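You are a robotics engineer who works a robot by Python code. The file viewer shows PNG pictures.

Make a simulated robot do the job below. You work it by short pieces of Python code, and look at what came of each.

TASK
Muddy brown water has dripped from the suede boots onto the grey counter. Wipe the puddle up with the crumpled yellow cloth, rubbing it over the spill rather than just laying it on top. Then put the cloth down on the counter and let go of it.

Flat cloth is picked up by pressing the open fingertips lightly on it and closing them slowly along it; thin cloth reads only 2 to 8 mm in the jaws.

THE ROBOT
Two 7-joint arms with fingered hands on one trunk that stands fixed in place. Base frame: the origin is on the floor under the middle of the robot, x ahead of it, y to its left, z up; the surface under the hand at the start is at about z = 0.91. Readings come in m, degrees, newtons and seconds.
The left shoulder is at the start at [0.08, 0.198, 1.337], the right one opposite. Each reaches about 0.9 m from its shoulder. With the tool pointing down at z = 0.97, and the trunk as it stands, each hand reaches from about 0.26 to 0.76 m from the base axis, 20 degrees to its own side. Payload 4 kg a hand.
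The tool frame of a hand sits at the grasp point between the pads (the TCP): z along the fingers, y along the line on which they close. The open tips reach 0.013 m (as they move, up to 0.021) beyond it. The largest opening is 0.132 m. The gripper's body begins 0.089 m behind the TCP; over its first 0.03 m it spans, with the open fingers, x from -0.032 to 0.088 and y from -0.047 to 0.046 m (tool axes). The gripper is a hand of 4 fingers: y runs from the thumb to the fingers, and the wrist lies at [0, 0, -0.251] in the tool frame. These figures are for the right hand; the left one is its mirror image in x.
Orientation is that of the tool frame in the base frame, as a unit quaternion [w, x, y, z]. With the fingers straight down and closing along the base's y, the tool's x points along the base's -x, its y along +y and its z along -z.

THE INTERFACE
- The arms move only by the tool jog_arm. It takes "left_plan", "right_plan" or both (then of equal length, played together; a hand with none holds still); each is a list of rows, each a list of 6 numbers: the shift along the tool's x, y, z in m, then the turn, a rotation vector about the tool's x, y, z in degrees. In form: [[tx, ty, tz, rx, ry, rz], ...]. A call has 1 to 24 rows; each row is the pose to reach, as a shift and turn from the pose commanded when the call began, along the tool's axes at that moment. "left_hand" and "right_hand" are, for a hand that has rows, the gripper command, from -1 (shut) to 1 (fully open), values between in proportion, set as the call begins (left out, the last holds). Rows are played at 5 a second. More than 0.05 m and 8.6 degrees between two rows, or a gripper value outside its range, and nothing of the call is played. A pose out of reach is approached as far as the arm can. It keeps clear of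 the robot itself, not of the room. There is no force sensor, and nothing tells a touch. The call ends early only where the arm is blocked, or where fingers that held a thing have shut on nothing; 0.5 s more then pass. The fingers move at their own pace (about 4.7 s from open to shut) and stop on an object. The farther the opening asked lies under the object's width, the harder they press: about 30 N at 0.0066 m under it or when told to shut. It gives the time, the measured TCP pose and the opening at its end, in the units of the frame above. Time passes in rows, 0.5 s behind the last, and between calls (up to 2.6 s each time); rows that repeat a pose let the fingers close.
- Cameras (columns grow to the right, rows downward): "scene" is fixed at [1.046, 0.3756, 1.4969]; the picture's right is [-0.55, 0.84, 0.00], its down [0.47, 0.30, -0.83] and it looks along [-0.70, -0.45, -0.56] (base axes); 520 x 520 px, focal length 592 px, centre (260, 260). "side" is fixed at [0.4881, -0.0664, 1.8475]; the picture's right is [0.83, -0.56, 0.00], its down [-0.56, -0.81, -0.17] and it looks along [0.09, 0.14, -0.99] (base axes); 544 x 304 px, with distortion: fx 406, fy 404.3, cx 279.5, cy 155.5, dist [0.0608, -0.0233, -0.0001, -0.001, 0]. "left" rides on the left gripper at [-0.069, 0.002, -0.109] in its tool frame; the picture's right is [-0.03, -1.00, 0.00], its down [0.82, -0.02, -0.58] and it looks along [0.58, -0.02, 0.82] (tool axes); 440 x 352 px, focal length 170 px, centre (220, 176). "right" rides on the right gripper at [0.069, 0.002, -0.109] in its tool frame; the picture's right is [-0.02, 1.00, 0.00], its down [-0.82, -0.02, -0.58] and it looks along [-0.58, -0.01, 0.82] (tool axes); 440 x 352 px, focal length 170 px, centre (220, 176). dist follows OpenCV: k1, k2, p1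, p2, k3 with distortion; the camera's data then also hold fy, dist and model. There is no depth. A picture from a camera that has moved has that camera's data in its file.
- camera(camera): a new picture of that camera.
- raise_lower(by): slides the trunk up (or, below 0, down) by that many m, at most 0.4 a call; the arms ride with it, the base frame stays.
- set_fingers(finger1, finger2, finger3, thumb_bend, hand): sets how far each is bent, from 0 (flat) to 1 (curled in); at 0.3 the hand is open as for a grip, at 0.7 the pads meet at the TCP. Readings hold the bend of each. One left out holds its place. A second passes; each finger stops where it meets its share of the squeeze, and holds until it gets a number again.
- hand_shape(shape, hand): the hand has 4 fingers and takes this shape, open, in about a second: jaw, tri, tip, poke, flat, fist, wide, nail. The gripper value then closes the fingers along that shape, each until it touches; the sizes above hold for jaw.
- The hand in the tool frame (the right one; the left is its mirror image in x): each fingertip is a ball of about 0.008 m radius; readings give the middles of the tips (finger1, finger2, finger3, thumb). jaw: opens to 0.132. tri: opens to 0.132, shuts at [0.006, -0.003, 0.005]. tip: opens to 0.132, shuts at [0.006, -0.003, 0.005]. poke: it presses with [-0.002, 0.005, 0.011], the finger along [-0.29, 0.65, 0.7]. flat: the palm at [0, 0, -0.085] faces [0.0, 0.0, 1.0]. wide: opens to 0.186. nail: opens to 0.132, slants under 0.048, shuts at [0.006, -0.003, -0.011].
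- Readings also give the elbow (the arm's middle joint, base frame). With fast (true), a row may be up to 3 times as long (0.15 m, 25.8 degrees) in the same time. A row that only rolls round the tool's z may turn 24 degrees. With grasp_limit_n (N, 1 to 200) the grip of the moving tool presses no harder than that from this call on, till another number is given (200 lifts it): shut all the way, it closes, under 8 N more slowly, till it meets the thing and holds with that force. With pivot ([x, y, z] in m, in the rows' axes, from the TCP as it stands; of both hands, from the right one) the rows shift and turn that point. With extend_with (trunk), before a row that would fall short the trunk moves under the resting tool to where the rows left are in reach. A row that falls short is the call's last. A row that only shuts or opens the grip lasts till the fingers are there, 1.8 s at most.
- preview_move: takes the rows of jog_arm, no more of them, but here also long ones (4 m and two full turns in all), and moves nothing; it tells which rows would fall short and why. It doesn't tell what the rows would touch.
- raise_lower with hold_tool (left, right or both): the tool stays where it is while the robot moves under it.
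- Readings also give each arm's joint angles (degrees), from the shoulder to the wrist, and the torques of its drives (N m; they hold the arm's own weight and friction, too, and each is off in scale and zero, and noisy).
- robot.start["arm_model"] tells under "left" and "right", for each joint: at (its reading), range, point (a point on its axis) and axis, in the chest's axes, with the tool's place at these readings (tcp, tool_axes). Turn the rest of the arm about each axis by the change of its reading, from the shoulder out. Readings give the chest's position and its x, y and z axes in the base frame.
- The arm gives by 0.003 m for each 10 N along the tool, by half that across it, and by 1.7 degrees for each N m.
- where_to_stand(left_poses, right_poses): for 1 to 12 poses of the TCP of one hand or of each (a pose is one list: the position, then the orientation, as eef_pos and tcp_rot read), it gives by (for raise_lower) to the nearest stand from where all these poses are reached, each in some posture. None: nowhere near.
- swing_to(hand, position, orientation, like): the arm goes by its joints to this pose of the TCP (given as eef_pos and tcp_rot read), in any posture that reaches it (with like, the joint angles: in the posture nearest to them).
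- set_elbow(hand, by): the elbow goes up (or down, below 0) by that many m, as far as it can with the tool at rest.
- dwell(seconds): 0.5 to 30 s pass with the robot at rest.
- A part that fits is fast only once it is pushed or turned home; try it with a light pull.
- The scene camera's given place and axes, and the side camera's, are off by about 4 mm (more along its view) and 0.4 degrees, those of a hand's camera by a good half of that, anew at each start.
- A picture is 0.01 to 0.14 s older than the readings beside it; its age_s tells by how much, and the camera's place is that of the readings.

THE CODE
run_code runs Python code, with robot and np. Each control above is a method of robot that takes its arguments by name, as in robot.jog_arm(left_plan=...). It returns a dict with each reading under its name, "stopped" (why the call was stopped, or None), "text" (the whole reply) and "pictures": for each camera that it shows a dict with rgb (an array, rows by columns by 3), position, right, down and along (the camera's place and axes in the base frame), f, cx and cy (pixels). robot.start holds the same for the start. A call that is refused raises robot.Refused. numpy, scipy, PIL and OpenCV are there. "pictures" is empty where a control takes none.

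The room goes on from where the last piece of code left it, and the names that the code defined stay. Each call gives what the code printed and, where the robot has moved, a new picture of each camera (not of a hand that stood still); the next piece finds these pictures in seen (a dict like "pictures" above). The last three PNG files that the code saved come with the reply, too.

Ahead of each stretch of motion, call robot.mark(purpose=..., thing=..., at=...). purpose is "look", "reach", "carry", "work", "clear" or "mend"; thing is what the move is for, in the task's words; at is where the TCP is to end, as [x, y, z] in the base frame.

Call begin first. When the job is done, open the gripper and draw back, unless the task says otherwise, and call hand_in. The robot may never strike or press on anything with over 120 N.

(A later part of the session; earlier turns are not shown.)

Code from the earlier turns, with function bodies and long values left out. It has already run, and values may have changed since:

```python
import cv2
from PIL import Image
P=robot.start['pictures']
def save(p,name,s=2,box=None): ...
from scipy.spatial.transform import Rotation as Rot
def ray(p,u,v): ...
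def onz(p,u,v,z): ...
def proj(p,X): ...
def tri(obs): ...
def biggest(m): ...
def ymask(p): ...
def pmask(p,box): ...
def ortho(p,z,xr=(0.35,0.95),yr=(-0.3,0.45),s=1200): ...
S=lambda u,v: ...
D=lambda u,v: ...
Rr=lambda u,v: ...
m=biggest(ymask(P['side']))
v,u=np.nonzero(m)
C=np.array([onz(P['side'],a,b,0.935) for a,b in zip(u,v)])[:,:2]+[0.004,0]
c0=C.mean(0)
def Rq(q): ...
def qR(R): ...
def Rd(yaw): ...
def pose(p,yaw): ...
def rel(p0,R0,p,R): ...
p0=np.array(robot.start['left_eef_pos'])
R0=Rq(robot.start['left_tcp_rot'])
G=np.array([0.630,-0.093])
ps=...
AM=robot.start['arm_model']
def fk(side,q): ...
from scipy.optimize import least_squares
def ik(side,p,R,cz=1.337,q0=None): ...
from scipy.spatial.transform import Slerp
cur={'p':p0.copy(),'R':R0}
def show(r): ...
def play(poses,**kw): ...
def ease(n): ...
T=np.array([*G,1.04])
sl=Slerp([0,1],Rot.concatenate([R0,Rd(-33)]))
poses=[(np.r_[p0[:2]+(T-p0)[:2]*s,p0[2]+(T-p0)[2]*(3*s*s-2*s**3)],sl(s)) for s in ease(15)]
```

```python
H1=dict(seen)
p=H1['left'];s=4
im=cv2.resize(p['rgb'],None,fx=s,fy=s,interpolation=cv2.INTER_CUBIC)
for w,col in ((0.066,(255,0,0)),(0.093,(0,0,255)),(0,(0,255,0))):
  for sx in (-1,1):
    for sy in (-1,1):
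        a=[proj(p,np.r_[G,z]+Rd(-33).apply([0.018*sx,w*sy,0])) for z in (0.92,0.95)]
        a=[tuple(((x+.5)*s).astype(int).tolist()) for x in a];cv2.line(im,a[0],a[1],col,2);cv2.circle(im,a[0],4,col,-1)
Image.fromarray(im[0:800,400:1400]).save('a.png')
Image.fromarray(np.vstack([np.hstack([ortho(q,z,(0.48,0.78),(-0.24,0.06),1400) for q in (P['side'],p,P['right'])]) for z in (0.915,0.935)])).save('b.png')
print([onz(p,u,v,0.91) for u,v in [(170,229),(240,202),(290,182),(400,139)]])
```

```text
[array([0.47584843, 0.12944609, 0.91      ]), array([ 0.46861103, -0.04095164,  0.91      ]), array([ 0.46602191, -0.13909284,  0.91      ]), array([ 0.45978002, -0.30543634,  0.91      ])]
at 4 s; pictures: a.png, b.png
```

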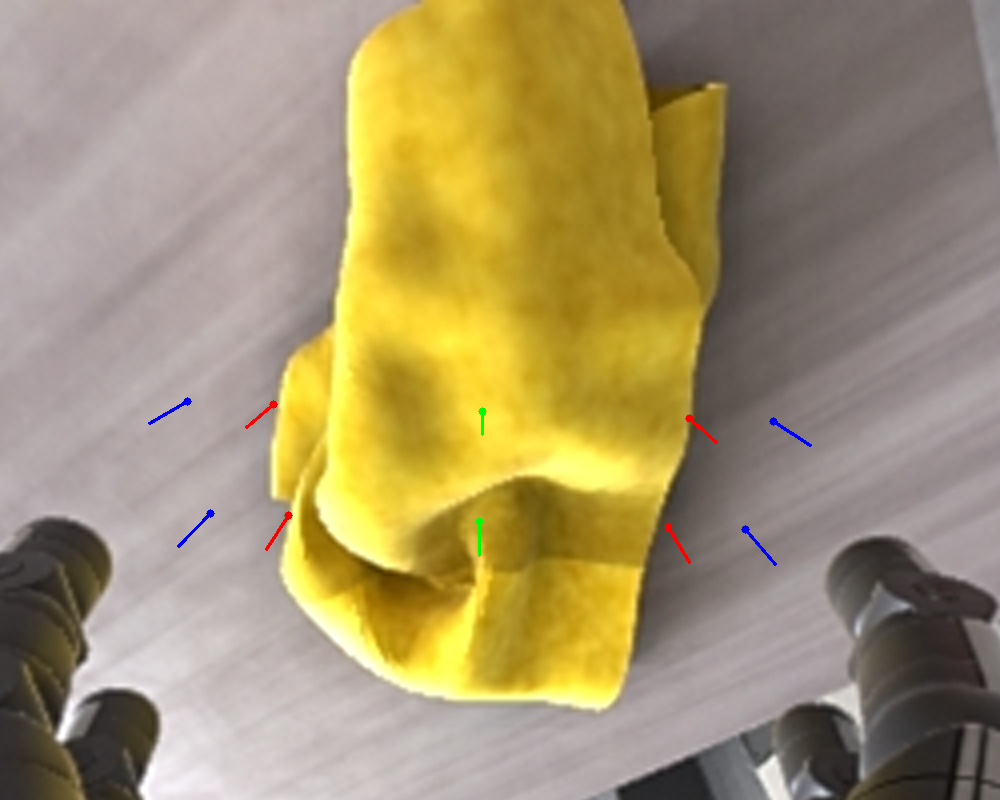

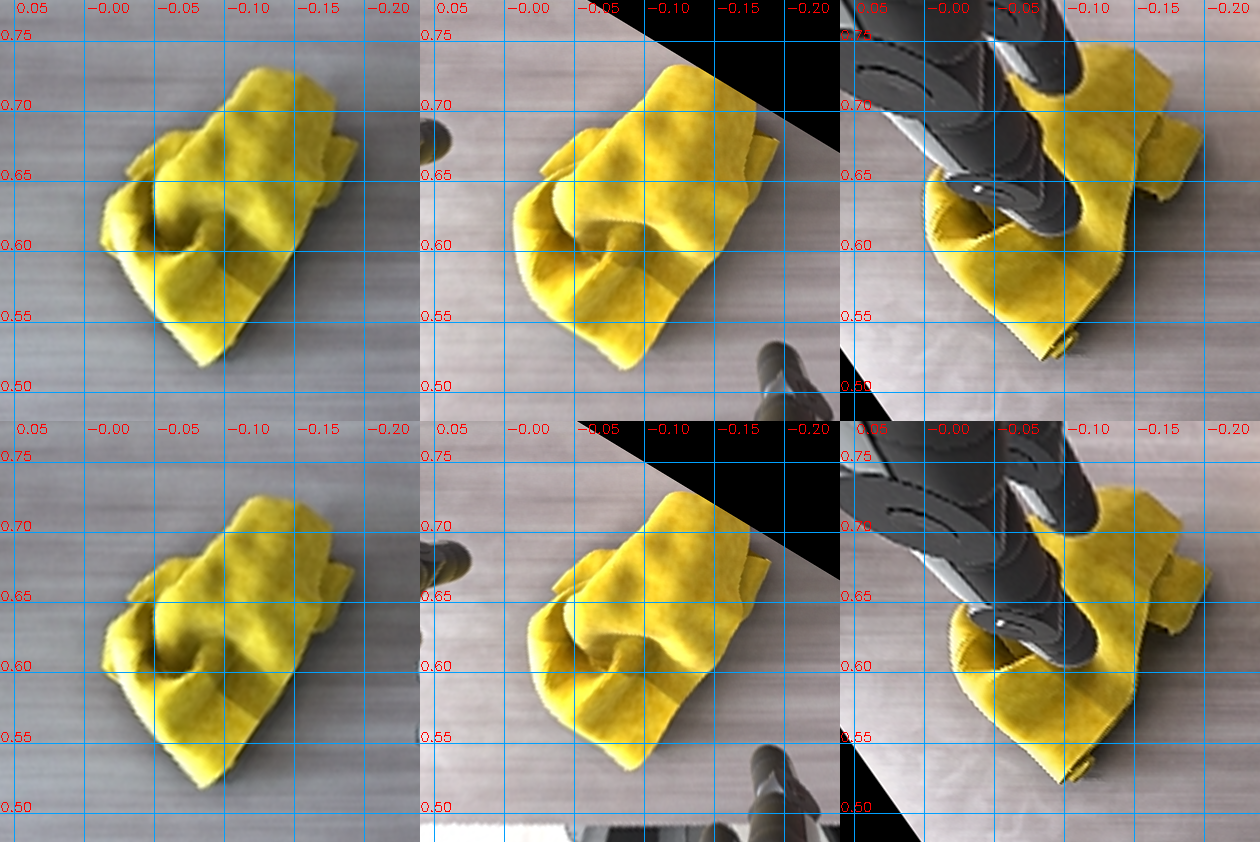

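```python
G=np.array([0.632,-0.094])
robot.mark(purpose='reach',thing='crumpled yellow cloth',at=[*G.tolist(),0.934])
r=robot.hand_shape(shape='wide',hand='left');show(r)
r=robot.raise_lower(by=-0.045);show(r)
cur['p']=cur['p']+[0,0,-0.045]
a=cur['p'].copy();T=np.r_[G,0.934]
poses=[(a+(T-a)*s,Rd(-33)) for s in ease(6)]
print(robot.preview_move(left_plan=[rel(cur['p'],cur['R'],p,R) for p,R in poses])['text'])
r=play(poses)
```

```text
stopped None
t 5.1
left_eef_pos [0.6275, -0.0926, 1.0411]
left_tcp_rot [0.001, 0.281, 0.96, -0.001]
left_grip_width 0.1858
left_bend [0.01, 0.01, 0.01, 0.0]
left_fingertips [[-0.0174, 0.1026, -0.0117], [0.018, 0.1036, -0.0123], [0.0184, -0.1027, -0.0119], [-0.0184, -0.1015, -0.0134]]
left_joint angles [-28.0, 57.1, 33.9, 8.3, 42.7, -122.9, 127.9]
left_joint torques [-1.04, 22.9, 12.95, 5.16, 0.0, -0.06, 0.12]
chest position [0.0047, -0.0007, 1.3342]
stopped None
t 6.3
left_eef_pos [0.6272, -0.0925, 0.9974]
left_tcp_rot [0.002, 0.281, 0.96, 0.0]
left_grip_width 0.1851
left_bend [0.01, 0.01, 0.01, 0.0]
left_fingertips [[-0.0183, 0.1029, -0.0132], [0.0183, 0.1028, -0.0134], [0.0176, -0.1024, -0.013], [-0.018, -0.1006, -0.0146]]
left_joint angles [-28.0, 57.3, 33.5, 8.5, 42.6, -122.8, 127.8]
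left_joint torques [-0.9, 23.17, 12.93, 5.18, -0.1, 0.0, 0.06]
chest position [0.0037, -0.0011, 1.2881]
every row is in reach
left fingertips at the last pose, as now bent (base frame): [[0.701, -0.018, 0.948], [0.671, 0.002, 0.948], [0.558, -0.171, 0.948], [0.59, -0.188, 0.949]]
stopped None
t 7.9
left_eef_pos [0.6307, -0.0939, 0.935]
left_tcp_rot [0.001, 0.281, 0.96, -0.001]
left_grip_width 0.1851
left_bend [0.01, 0.01, 0.01, 0.0]
left_fingertips [[-0.0183, 0.1029, -0.0132], [0.0183, 0.1028, -0.0134], [0.0176, -0.1024, -0.013], [-0.018, -0.1006, -0.0146]]
left_joint angles [-28.0, 57.4, 23.5, 12.7, 37.9, -114.4, 123.1]
left_joint torques [-1.06, 22.42, 13.37, 5.15, 0.03, -0.15, 0.08]
chest position [0.0047, -0.0018, 1.2864]
at 8 s; pictures: scene, right, left, side
```

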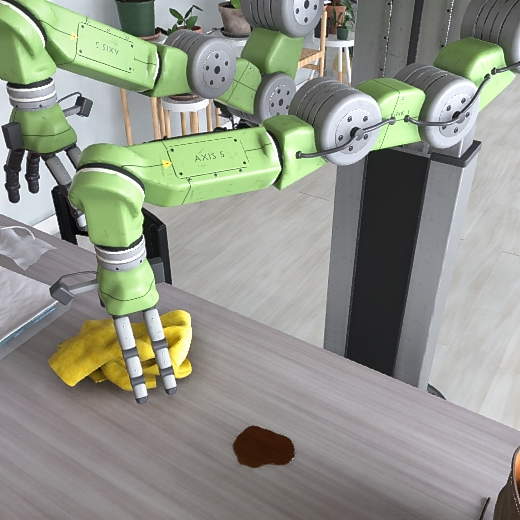

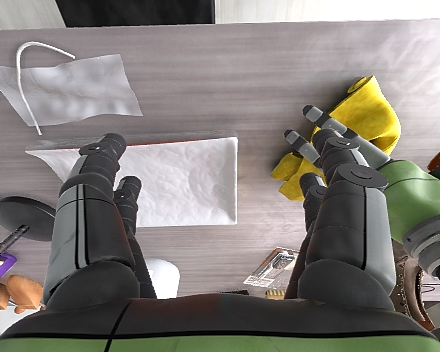

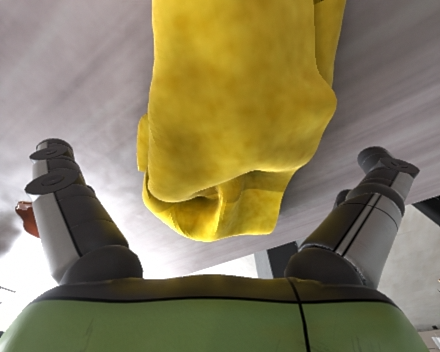

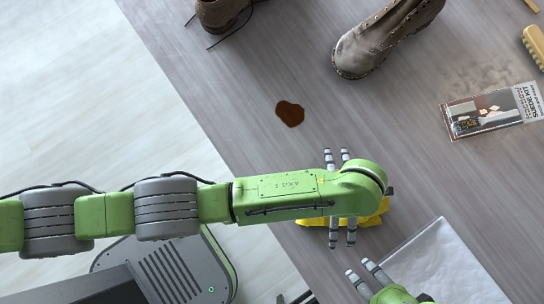

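```python
H2=dict(seen)
r=play([(cur['p'],cur['R'])]*4,left_hand=-1,grasp_limit_n=25)
print(r['text'])
```

```text
stopped None
t 14.0
left_eef_pos [0.6305, -0.0938, 0.9351]
left_tcp_rot [0.002, 0.281, 0.96, 0.0]
left_grip_width 0.0209
left_bend [0.62, 0.63, 0.63, 0.63]
left_fingertips [[-0.0179, 0.0214, 0.0059], [0.0184, 0.0193, 0.0051], [0.0183, -0.0195, 0.0058], [-0.0178, -0.0207, 0.0063]]
left_joint angles [-28.0, 57.3, 23.6, 12.8, 37.9, -114.5, 123.1]
left_joint torques [-1.45, 22.76, 13.05, 4.75, 0.05, -0.07, 0.08]
chest position [0.0046, -0.0017, 1.2864]
t: 14.0
left_eef_pos: [0.6305, -0.0938, 0.9351]
left_tcp_rot: [0.002, 0.281, 0.96, 0.0]
left_grip_width: 0.0209
left_shape: wide
left_bend: [0.62, 0.63, 0.63, 0.63]
left_fingertips: [[-0.0179, 0.0214, 0.0059], [0.0184, 0.0193, 0.0051], [0.0183, -0.0195, 0.0058], [-0.0178, -0.0207, 0.0063]]
left_joint angles: [-28.0, 57.3, 23.6, 12.8, 37.9, -114.5, 123.1]
left_joint torques: [-1.45, 22.76, 13.05, 4.75, 0.05, -0.07, 0.08]
left_elbow: [0.3536, 0.0493, 1.2068]
right_eef_pos: [0.565, -0.2911, 1.0727]
right_tcp_rot: [-0.001, 0.0, 1.0, 0.001]
right_grip_width: 0.1319
right_shape: jaw
right_bend: [0.3, 0.3, 0.3, 0.3]
right_fingertips: [[0.0184, 0.0737, 0.0049], [-0.0177, 0.0739, 0.0044], [-0.018, -0.0742, 0.0053], [0.0174, -0.0743, 0.0053]]
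right_joint angles: [10.8, 19.5, 89.5, 8.8, 107.3, 162.3, 6.4]
right_joint torques: [-0.33, 13.57, 9.91, 5.34, -0.18, -0.08, -0.06]
right_elbow: [0.281, -0.2358, 1.2149]
left joints allow a turn about the tool's z of: [300.0, -50.0]
trunk travel left (down, up): [-0.696, 0.144]
chest position: [0.0046, -0.0017, 1.2864]
chest axes: [[1.0, 0.0, -0.0033], [0.0, 1.0, 0.0012], [0.0033, -0.0012, 1.0]]
at 14 s; pictures: scene, left, side
```

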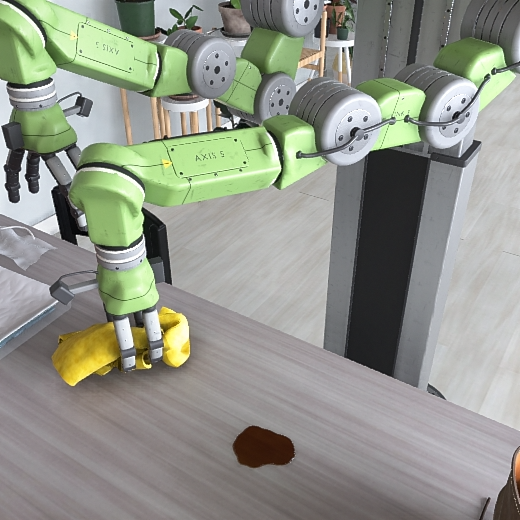

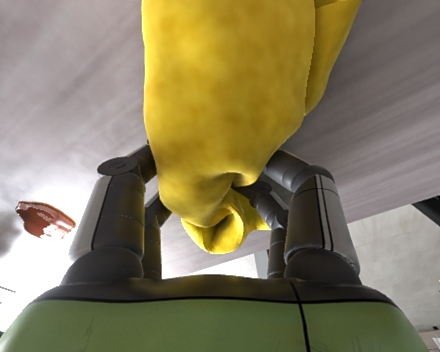

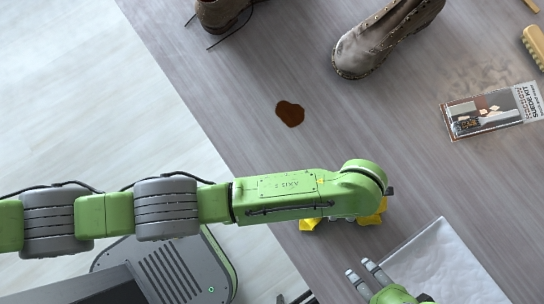

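```python
H3=dict(seen)
from scipy.interpolate import PchipInterpolator
def path(wps,n):
    W=np.array(wps,float);d=np.r_[0,np.cumsum(np.linalg.norm(np.diff(W,axis=0),axis=1))]
    return PchipInterpolator(d/d[-1],W)(ease(n))
T=[0.625,0.075,0.975]
robot.mark(purpose='carry',thing='crumpled yellow cloth',at=T)
pts=path([cur['p'],[0.631,-0.088,0.965],[0.628,-0.04,0.99],[0.626,0.03,0.99],T],12)
r=play([(p,Rd(-33)) for p in pts])
a=robot.camera(camera='scene')['pictures']['scene']
save(H3['scene'],'a.png',5,(35,270,215,410));save(a,'b.png',4,(110,290,330,490))
```

```text
stopped None
t 17.7
left_eef_pos [0.6234, 0.0732, 0.9741]
left_tcp_rot [-0.001, 0.285, 0.959, -0.001]
left_grip_width 0.0138
left_bend [0.67, 0.68, 0.68, 0.66]
left_fingertips [[-0.0175, 0.014, 0.004], [0.018, 0.0118, 0.0039], [0.0184, -0.012, 0.0043], [-0.0185, -0.0108, 0.0039]]
left_joint angles [-12.8, 29.3, 59.1, 19.0, 51.7, -136.7, 121.4]
left_joint torques [-1.28, 19.71, 13.18, 4.81, -0.02, -0.03, 0.07]
chest position [0.0045, -0.0009, 1.2869]
at 18 s; pictures: scene, left, side, a.png, b.png
```

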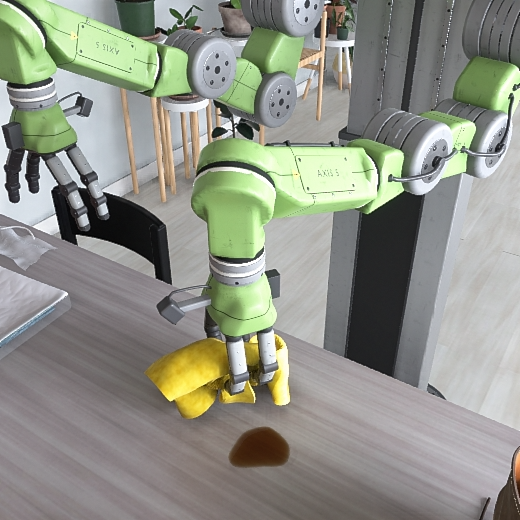

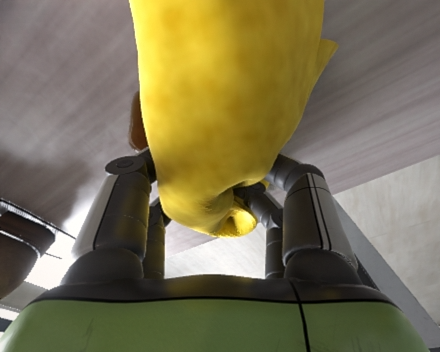

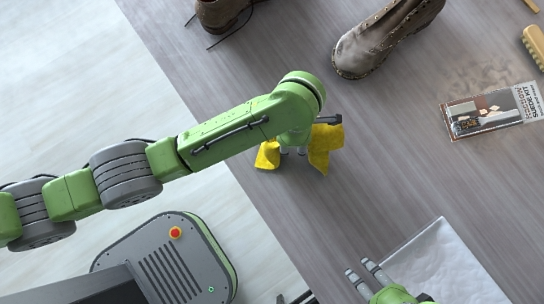

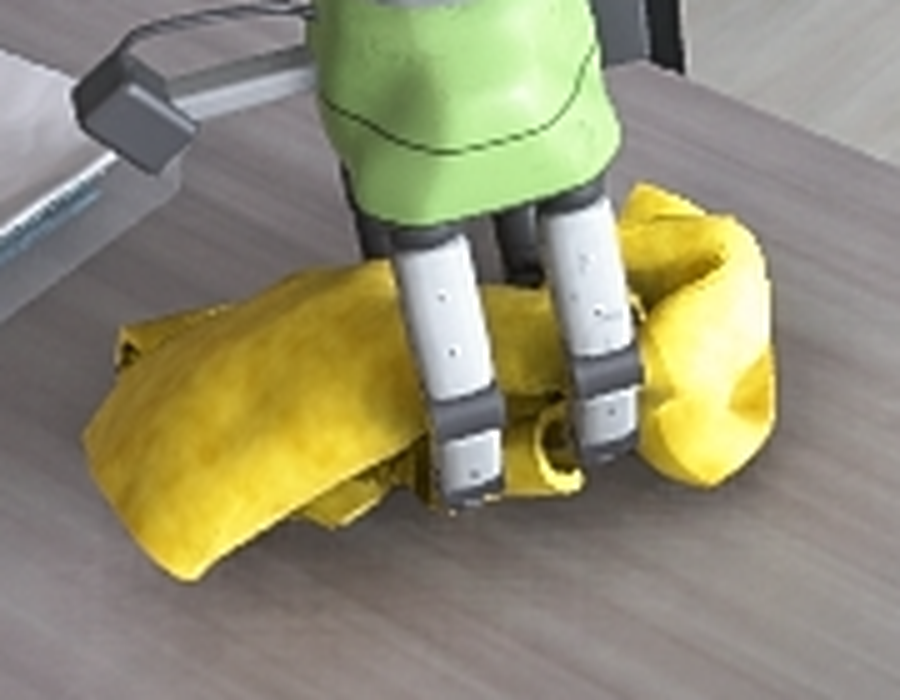

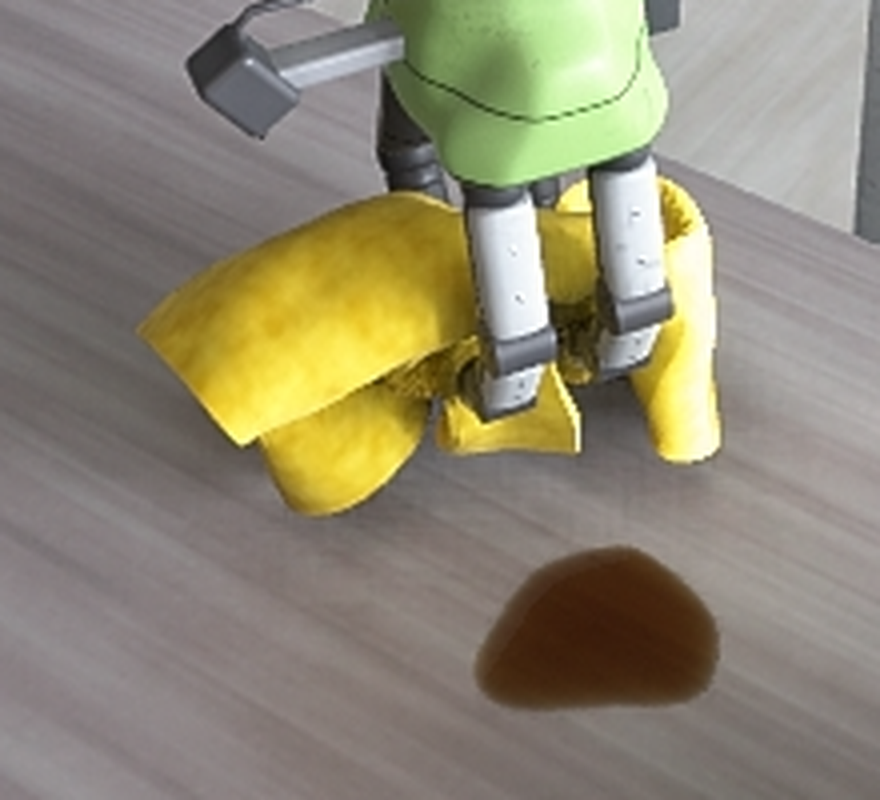

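```python
H4=dict(seen)
m=pmask(H4['scene'],(215,415,310,480));v,u=np.nonzero(m);pts=np.array([onz(H4['scene'],a,c,0.91) for a,c in zip(u,v)])+[0.003,0.01,0];print(pts.mean(0),pts.min(0),pts.max(0))
T=[0.65,0.09,0.929]
robot.mark(purpose='work',thing='puddle of muddy water',at=T)
pts=path([cur['p'],[0.642,0.085,0.953],T],6)
r=play([(p,Rd(-33)) for p in pts])
a=robot.camera(camera='scene')['pictures']['scene']
save(a,'b.png',4,(110,300,330,500))
```

```text
[0.65977012 0.1318527  0.91      ] [0.62741016 0.10322435 0.91      ] [0.69481096 0.16609466 0.91      ]
stopped None
t 19.7
left_eef_pos [0.6467, 0.0886, 0.9325]
left_tcp_rot [0.001, 0.285, 0.958, -0.001]
left_grip_width 0.0138
left_bend [0.67, 0.68, 0.68, 0.66]
left_fingertips [[-0.0175, 0.014, 0.004], [0.018, 0.0118, 0.0039], [0.0184, -0.012, 0.0043], [-0.0188, -0.0115, 0.0044]]
left_joint angles [-10.7, 34.9, 45.9, 21.0, 45.2, -126.9, 112.7]
left_joint torques [-0.32, 17.34, 10.56, 3.89, -0.26, -0.13, 0.02]
chest position [0.0022, -0.0012, 1.2868]
at 20 s; pictures: scene, left, side, b.png
```

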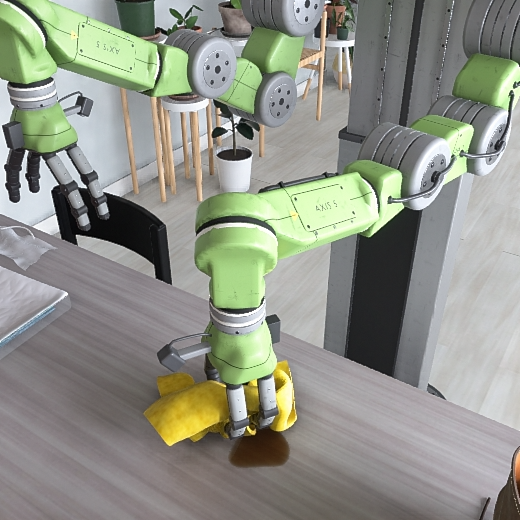

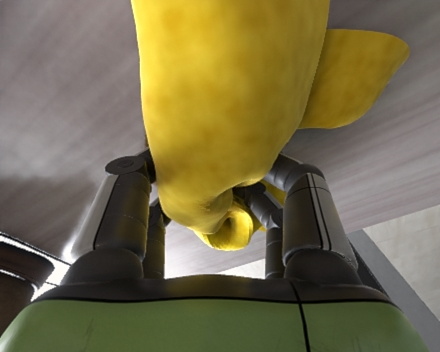

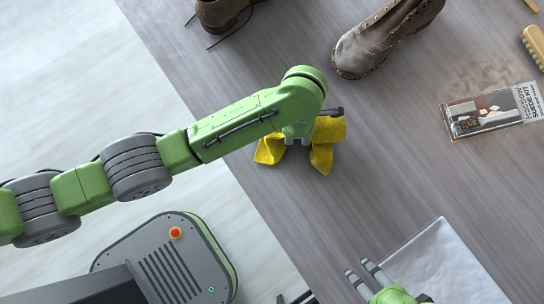

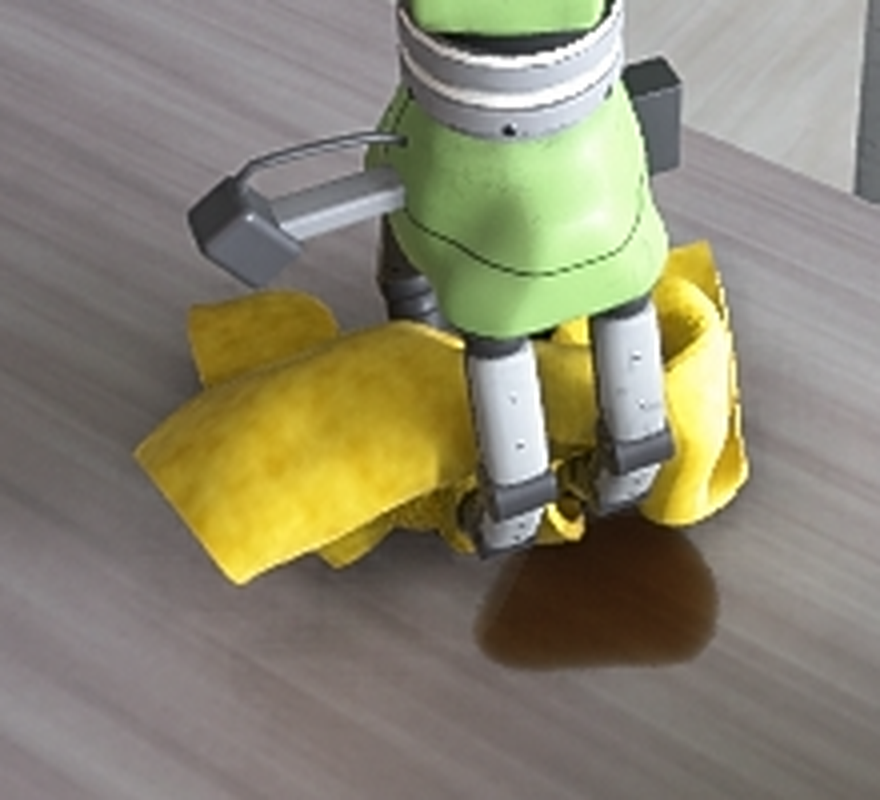

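```python
print('cloth corner',onz(seen['side'],344,125,0.935),onz(seen['side'],346,145,0.935))
Z=0.929
t=np.arange(1,25)/6
ys=PchipInterpolator([-1,0,1,2,3,4,5],[0.19,0.09,0.19,0.085,0.19,0.06,0.19])(t)
xs=PchipInterpolator([0,0.5,1,1.5,2,2.5,3,3.5,4],[0.65,0.655,0.667,0.68,0.66,0.638,0.648,0.66,0.648])(t)
robot.mark(purpose='work',thing='puddle of muddy water',at=[float(xs[-1]),float(ys[-1]),Z])
r=play([(np.array([x,y,Z]),Rd(-33)) for x,y in zip(xs,ys)])
a=robot.camera(camera='scene')['pictures']['scene']
save(a,'b.png',4,(110,310,350,520))
```

```text
cloth corner [0.73735074 0.03485046 0.935     ] [ 0.71355364 -0.00595685  0.935     ]
stopped None
t 24.9
left_eef_pos [0.6473, 0.0592, 0.9312]
left_tcp_rot [0.002, 0.285, 0.959, 0.001]
left_grip_width 0.0137
left_bend [0.67, 0.68, 0.68, 0.66]
left_fingertips [[-0.0175, 0.014, 0.004], [0.018, 0.0118, 0.0039], [0.0184, -0.012, 0.0043], [-0.0188, -0.0115, 0.0044]]
left_joint angles [-13.7, 37.4, 48.1, 13.8, 42.3, -122.5, 112.9]
left_joint torques [-1.91, 18.41, 10.68, 3.11, 0.54, 0.14, 0.07]
chest position [0.0039, -0.0018, 1.2818]
at 25 s; pictures: scene, left, side, b.png
```

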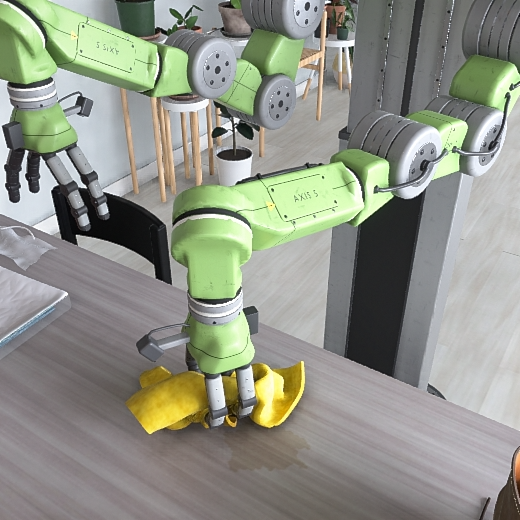

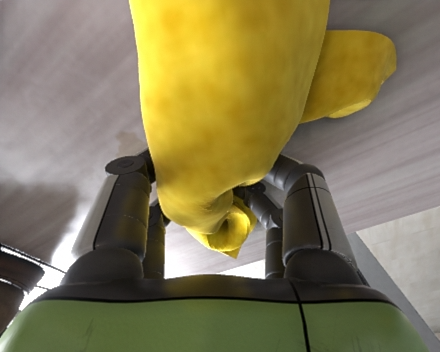

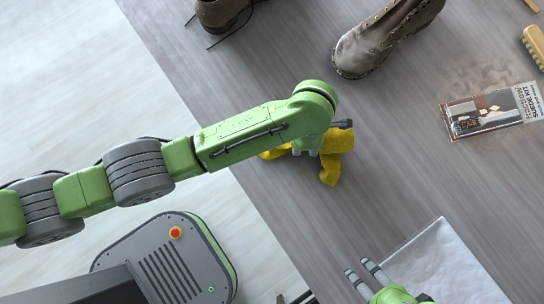

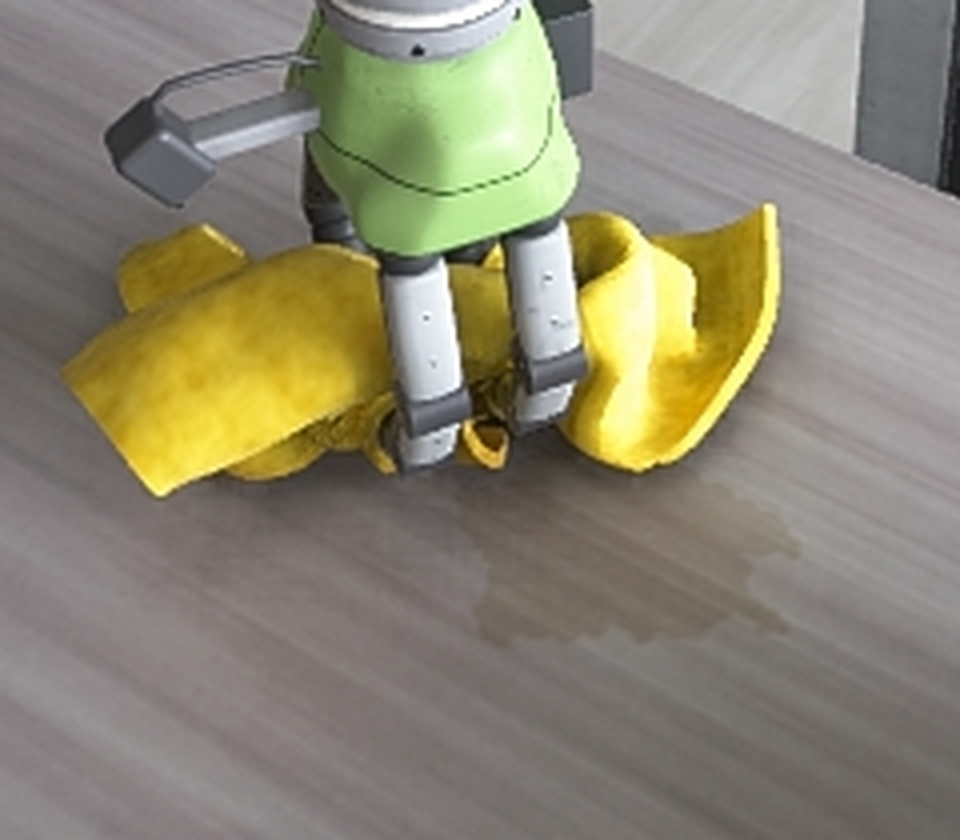

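```python
def avgpic(k,n=4):
    L=[robot.camera(camera=k)['pictures'][k] for _ in range(n)]
    p=dict(L[0]);p['rgb']=np.mean([x['rgb'] for x in L],0).astype(np.uint8);return p
def filmmap(p,ref):
    f=lambda q:cv2.GaussianBlur(np.log(q['rgb'][...,0]+1.)-np.log(q['rgb'][...,2]+1.),(0,0),0.8)
    d=f(p)-f(ref);q=dict(p);g=np.clip(60+d*900,0,255).astype(np.uint8);q['rgb']=np.dstack([g,g,g]);return q
a=seen['scene']
Image.fromarray(np.hstack([ortho(q,0.91,(0.52,0.78),(-0.02,0.28),2200) for q in (a,filmmap(a,P['scene']))])).save('a.png')
```

```text
at 25 s; pictures: a.png
```

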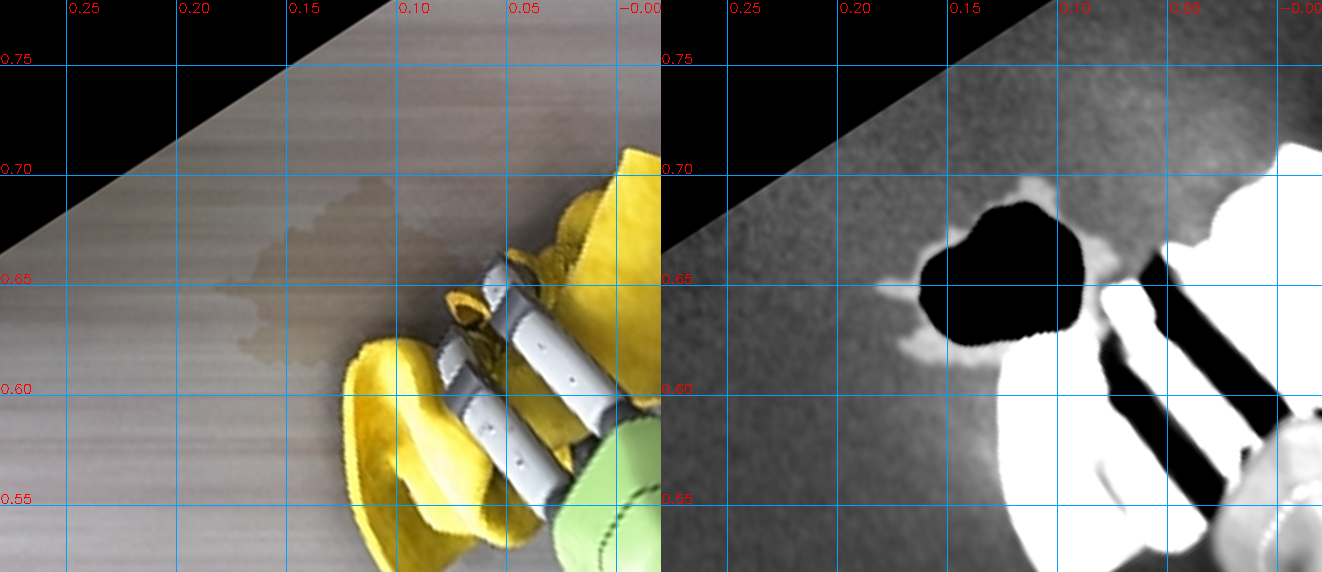

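```python
Z=0.928
ys=PchipInterpolator([-1,0,1,2,3,4,5],[0.2,0.06,0.205,0.075,0.2,0.045,0.2])(t)
xs=PchipInterpolator([0,0.4,0.8,1.3,1.8,2.3,2.8,3.5,4],[0.648,0.626,0.626,0.648,0.65,0.668,0.67,0.691,0.66])(t)
robot.mark(purpose='work',thing='puddle of muddy water',at=[float(xs[-1]),float(ys[-1]),Z])
poses=[(np.array([x,y,Z]),Rd(-33)) for x,y in zip(xs,ys)]
pv=robot.preview_move(left_plan=[rel(cur['p'],cur['R'],p,R) for p,R in poses])['text'];print(pv)
if pv.startswith('every'):
    r=play(poses)
    a=robot.camera(camera='scene')['pictures']['scene']
    save(a,'b.png',4,(90,310,350,520))
    Image.fromarray(np.hstack([ortho(q,0.91,(0.52,0.78),(-0.02,0.28),2200) for q in (a,filmmap(a,P['scene']))])).save('a.png')
```

```text
every row is in reach
left fingertips at the last pose, as now bent (base frame): [[0.681, 0.047, 0.925], [0.649, 0.065, 0.925], [0.636, 0.045, 0.925], [0.668, 0.025, 0.925]]
stopped None
t 30.3
left_eef_pos [0.6588, 0.0436, 0.9311]
left_tcp_rot [0.006, 0.284, 0.959, 0.002]
left_grip_width 0.0137
left_bend [0.67, 0.68, 0.68, 0.66]
left_fingertips [[-0.0175, 0.014, 0.004], [0.018, 0.0118, 0.0039], [0.0184, -0.012, 0.0043], [-0.0188, -0.0115, 0.0044]]
left_joint angles [-14.9, 44.1, 43.0, 9.3, 39.6, -117.8, 111.5]
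left_joint torques [-2.31, 16.58, 9.12, 2.02, 0.5, -0.09, 0.11]
chest position [0.0041, -0.0013, 1.2791]
at 30 s; pictures: scene, left, side, b.png, a.png
```

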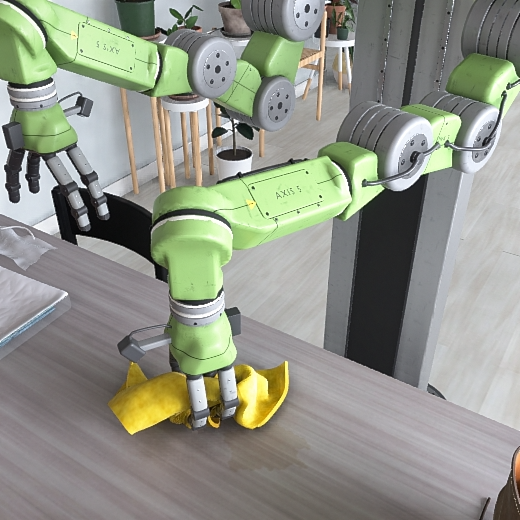

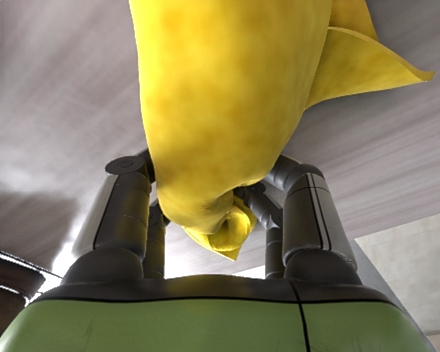

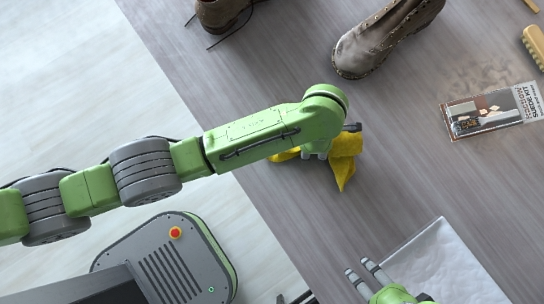

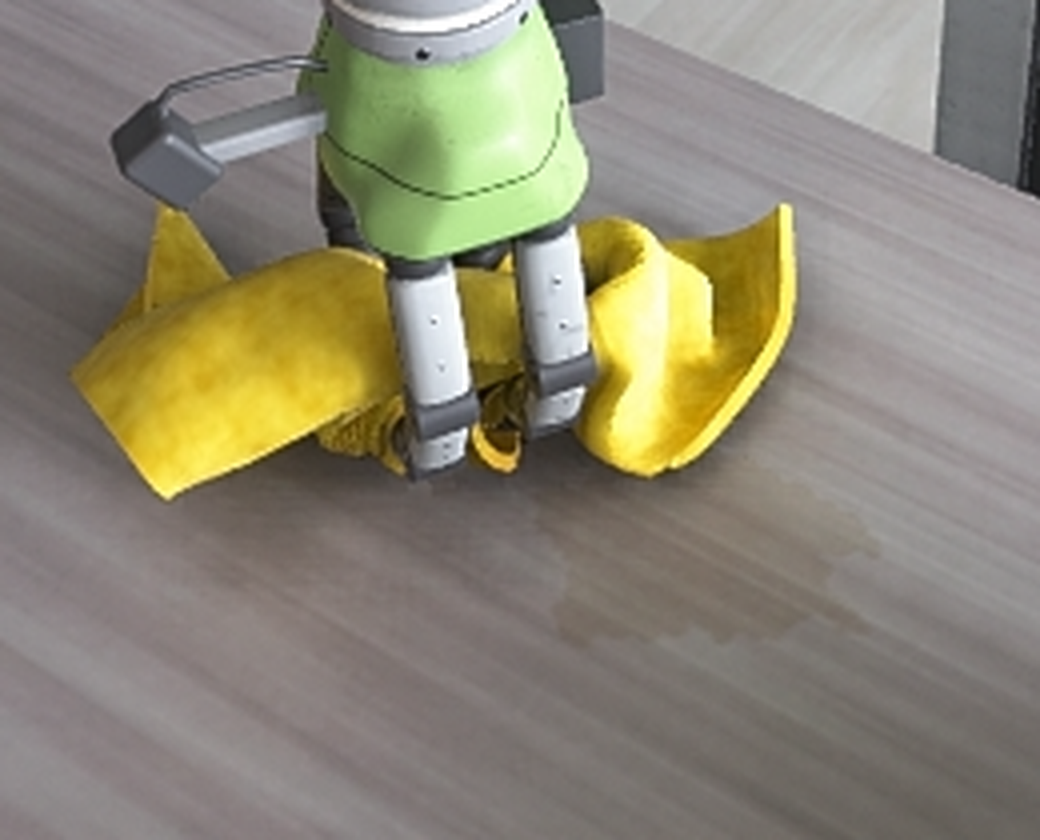

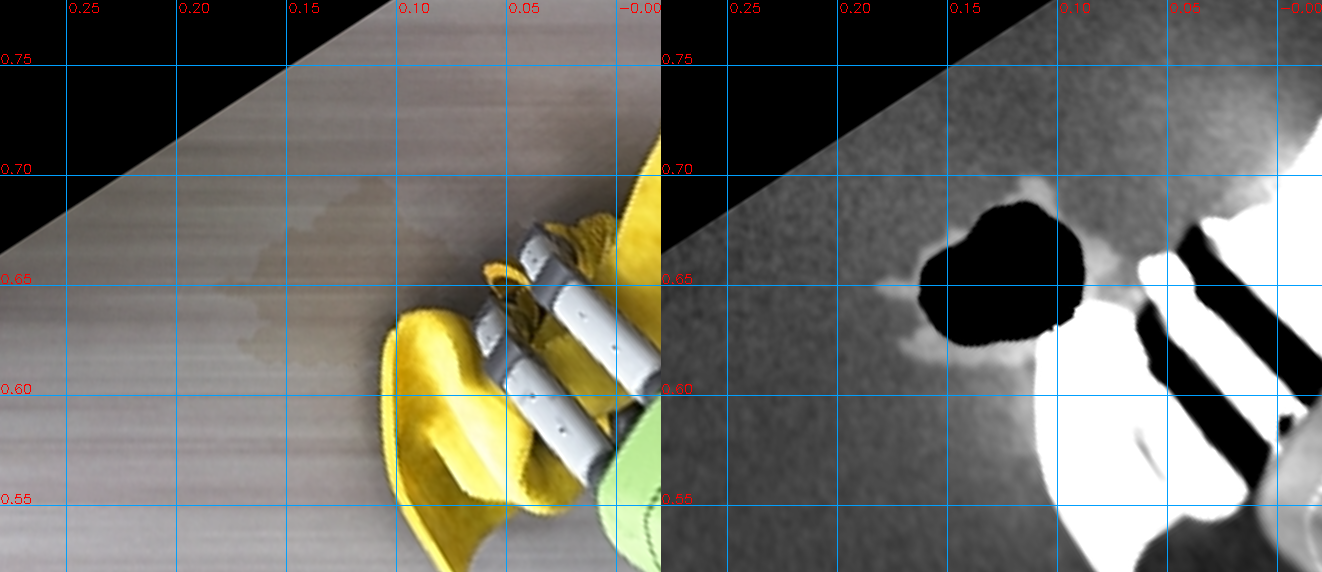

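```python
def contrast(p):
    def samp(x,y):
        X,Y=np.meshgrid(np.linspace(x-.006,x+.006,9),np.linspace(y-.008,y+.008,9))
        uv=proj(p,np.stack([X,Y,X*0+0.91],-1)).astype(np.float32)
        return cv2.remap(p['rgb'].astype(np.float32),uv[...,0],uv[...,1],cv2.INTER_LINEAR).mean((0,1))
    out=[]
    for x,y,y2 in ((0.64,0.145,0.19),(0.662,0.14,0.18),(0.678,0.115,0.165),(0.622,0.15,0.19)):
        i,o=samp(x,y),samp(x,y2);out.append(np.log(i[0]/i[2])-np.log(o[0]/o[2]))
    return np.round(out,3)
H5=dict(seen)
print(contrast(a),contrast(seen['scene']))
for i in range(6):
    q=robot.camera(camera='scene');print(q.get('t'),contrast(q['pictures']['scene']))
```

```text
[0.102 0.098 0.082 0.091] [0.103 0.094 0.081 0.092]
None [0.102 0.097 0.077 0.091]
None [0.1   0.097 0.081 0.091]
None [0.101 0.099 0.077 0.09 ]
None [0.103 0.095 0.081 0.089]
None [0.103 0.096 0.081 0.089]
None [0.1   0.102 0.081 0.091]
at 30 s; pictures: none, as the robot has not moved
```

```python
r=robot.dwell(seconds=3);print(r['t'])
for i in range(3):
    q=robot.camera(camera='scene');print(contrast(q['pictures']['scene']))
```

```text
33.5
[0.084 0.08  0.065 0.074]
[0.086 0.081 0.068 0.075]
[0.084 0.082 0.068 0.075]
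at 33 s; pictures: scene, side
```

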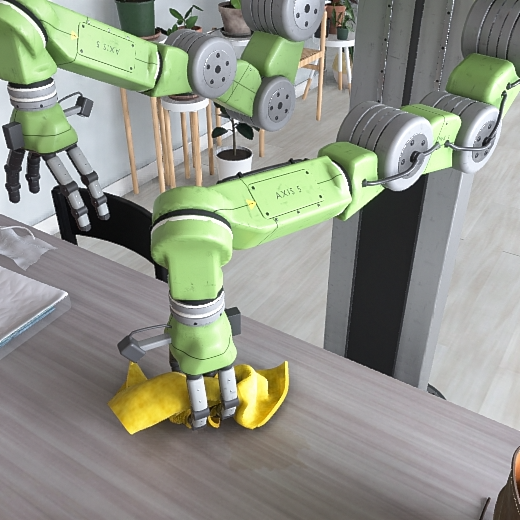

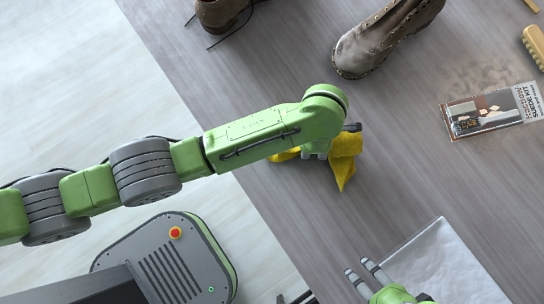

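```python
T=[0.638,-0.05,0.935]
robot.mark(purpose='carry',thing='crumpled yellow cloth',at=T)
pts=path([cur['p'],[0.657,0.035,0.96],[0.649,-0.003,0.978],[0.640,-0.042,0.962],T],10)
r=play([(p,Rd(-33)) for p in pts])
a=robot.camera(camera='scene')['pictures']['scene'];print(contrast(a))
save(a,'b.png',3,(30,280,370,520))
```

```text
stopped None
t 36.3
left_eef_pos [0.6355, -0.0515, 0.9356]
left_tcp_rot [0.0, 0.284, 0.959, 0.0]
left_grip_width 0.0137
left_bend [0.67, 0.68, 0.68, 0.66]
left_fingertips [[-0.0175, 0.014, 0.004], [0.018, 0.0118, 0.0039], [0.0184, -0.012, 0.0043], [-0.0188, -0.0115, 0.0044]]
left_joint angles [-24.1, 50.1, 38.7, 5.2, 38.1, -114.8, 119.0]
left_joint torques [-1.05, 21.81, 13.25, 5.13, 0.08, -0.12, 0.08]
chest position [0.0044, -0.0009, 1.2795]
[0.044 0.05  0.046 0.034]
at 36 s; pictures: scene, left, side, b.png
```

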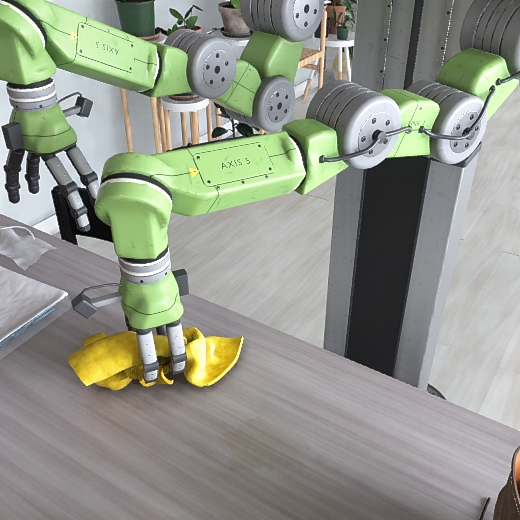

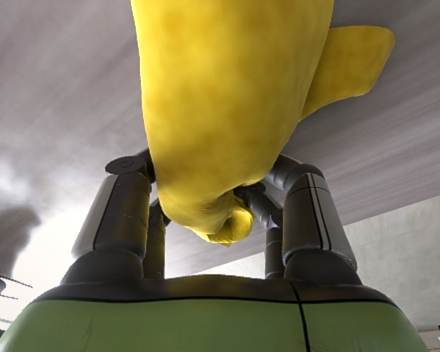

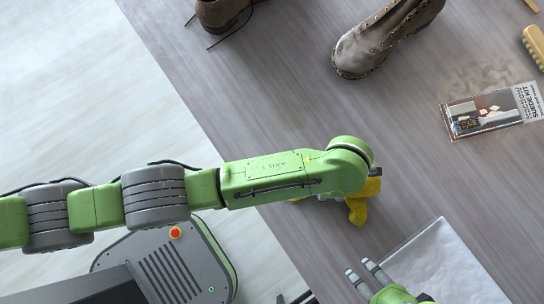

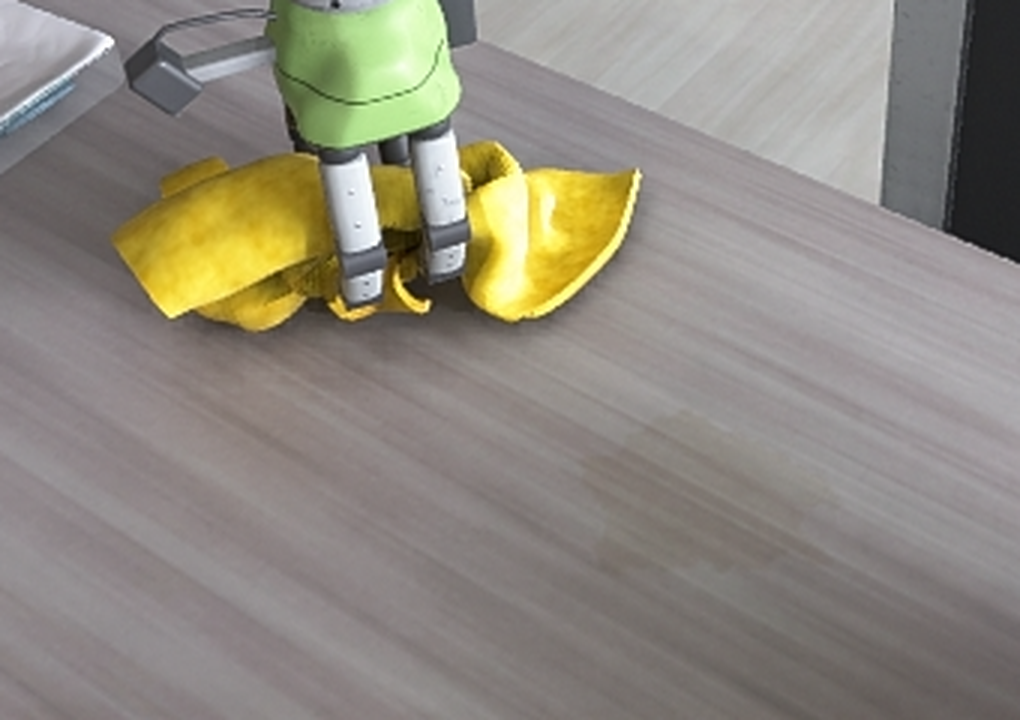

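```python
robot.mark(purpose='clear',thing='crumpled yellow cloth',at=cur['p'].tolist())
r=play([(cur['p'],cur['R'])]*2,left_hand=0.7)
```

```text
stopped None
t 37.9
left_eef_pos [0.6356, -0.0515, 0.9357]
left_tcp_rot [0.001, 0.286, 0.958, 0.0]
left_grip_width 0.161
left_bend [0.18, 0.18, 0.18, 0.1]
left_fingertips [[-0.0182, 0.0866, -0.003], [0.018, 0.0865, -0.0032], [0.0181, -0.0863, -0.0028], [-0.0185, -0.0876, -0.0034]]
left_joint angles [-24.1, 50.2, 38.6, 5.2, 38.1, -114.8, 119.0]
left_joint torques [-1.01, 22.27, 13.44, 5.27, -0.03, -0.05, 0.09]
chest position [0.0044, -0.0009, 1.2795]
at 38 s; pictures: scene, left, side
```

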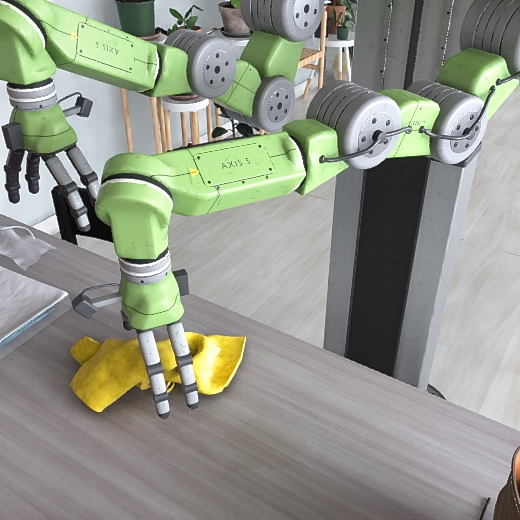

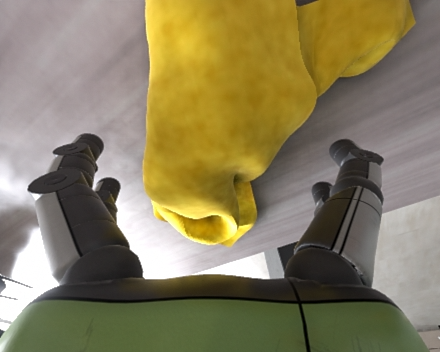

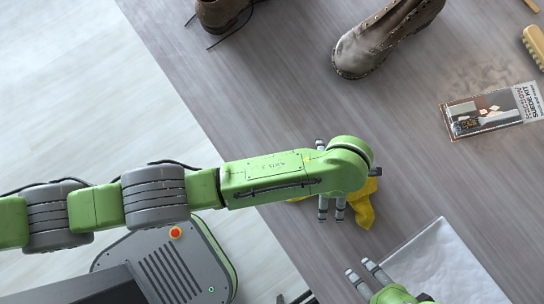

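```python
T=[0.60,0.02,1.08]
robot.mark(purpose='clear',thing='crumpled yellow cloth',at=T)
pts=path([cur['p'],[0.636,-0.048,0.995],[0.622,-0.025,1.05],T],8)
poses=[(p,Rd(-33)) for p in pts]
pv=robot.preview_move(left_plan=[rel(cur['p'],cur['R'],p,R) for p,R in poses])['text'];print(pv)
if pv.startswith('every'):
    r=play(poses,left_hand=1)
    a=robot.camera(camera='scene')['pictures']['scene'];print(contrast(a))
    save(a,'b.png',3,(30,280,370,520))
```

```text
every row is in reach
left fingertips at the last pose, as now bent (base frame): [[0.66, 0.083, 1.084], [0.63, 0.103, 1.084], [0.535, -0.043, 1.084], [0.566, -0.063, 1.084]]
stopped None
t 40.0
left_eef_pos [0.5953, 0.0182, 1.0785]
left_tcp_rot [0.001, 0.284, 0.959, -0.002]
left_grip_width 0.1859
left_bend [0.02, 0.02, 0.01, 0.0]
left_fingertips [[-0.018, 0.1019, -0.0132], [0.0182, 0.1018, -0.0122], [0.0183, -0.1028, -0.013], [-0.0195, -0.1, -0.0135]]
left_joint angles [-19.0, 38.8, 73.8, 1.0, 61.3, -149.3, 137.1]
left_joint torques [-1.31, 19.8, 11.92, 4.65, 0.03, -0.12, 0.12]
chest position [0.0034, -0.0014, 1.2762]
[0.032 0.029 0.033 0.023]
at 40 s; pictures: scene, left, side, b.png
```

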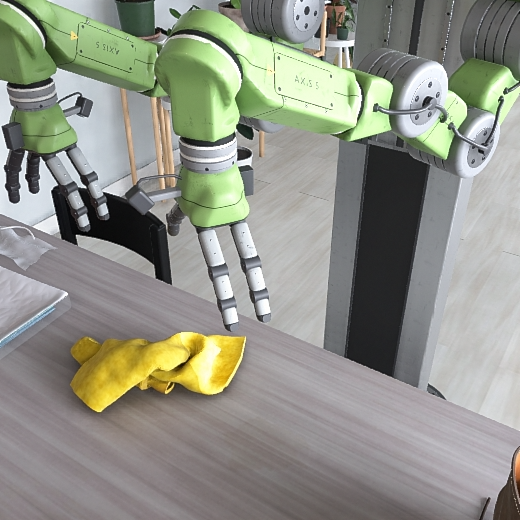

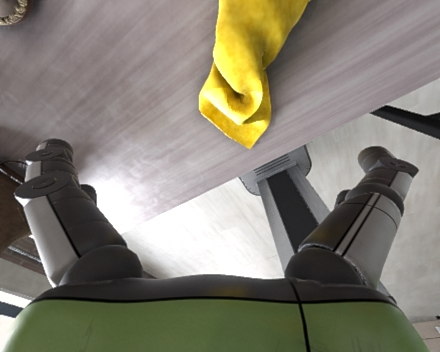

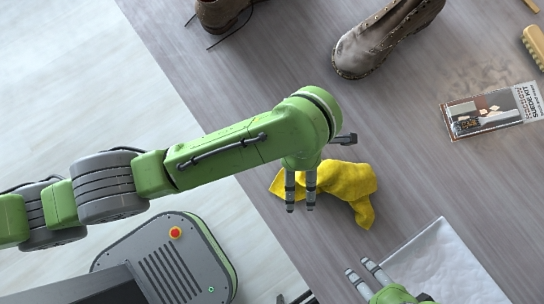

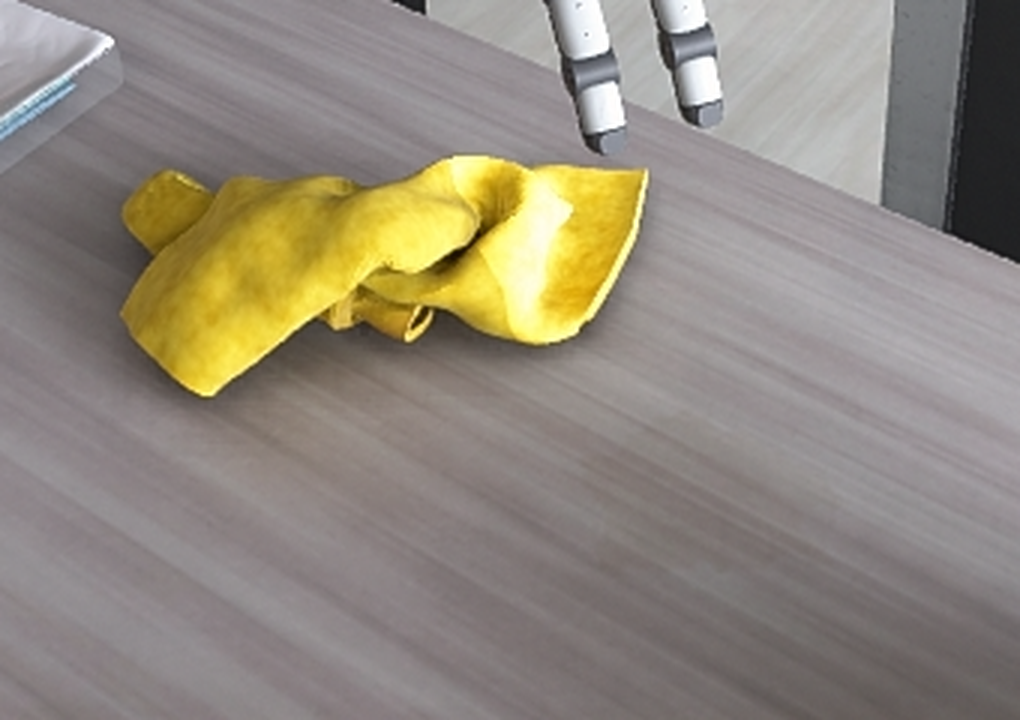

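Request:
hand_in()

```text
Handed in.
```

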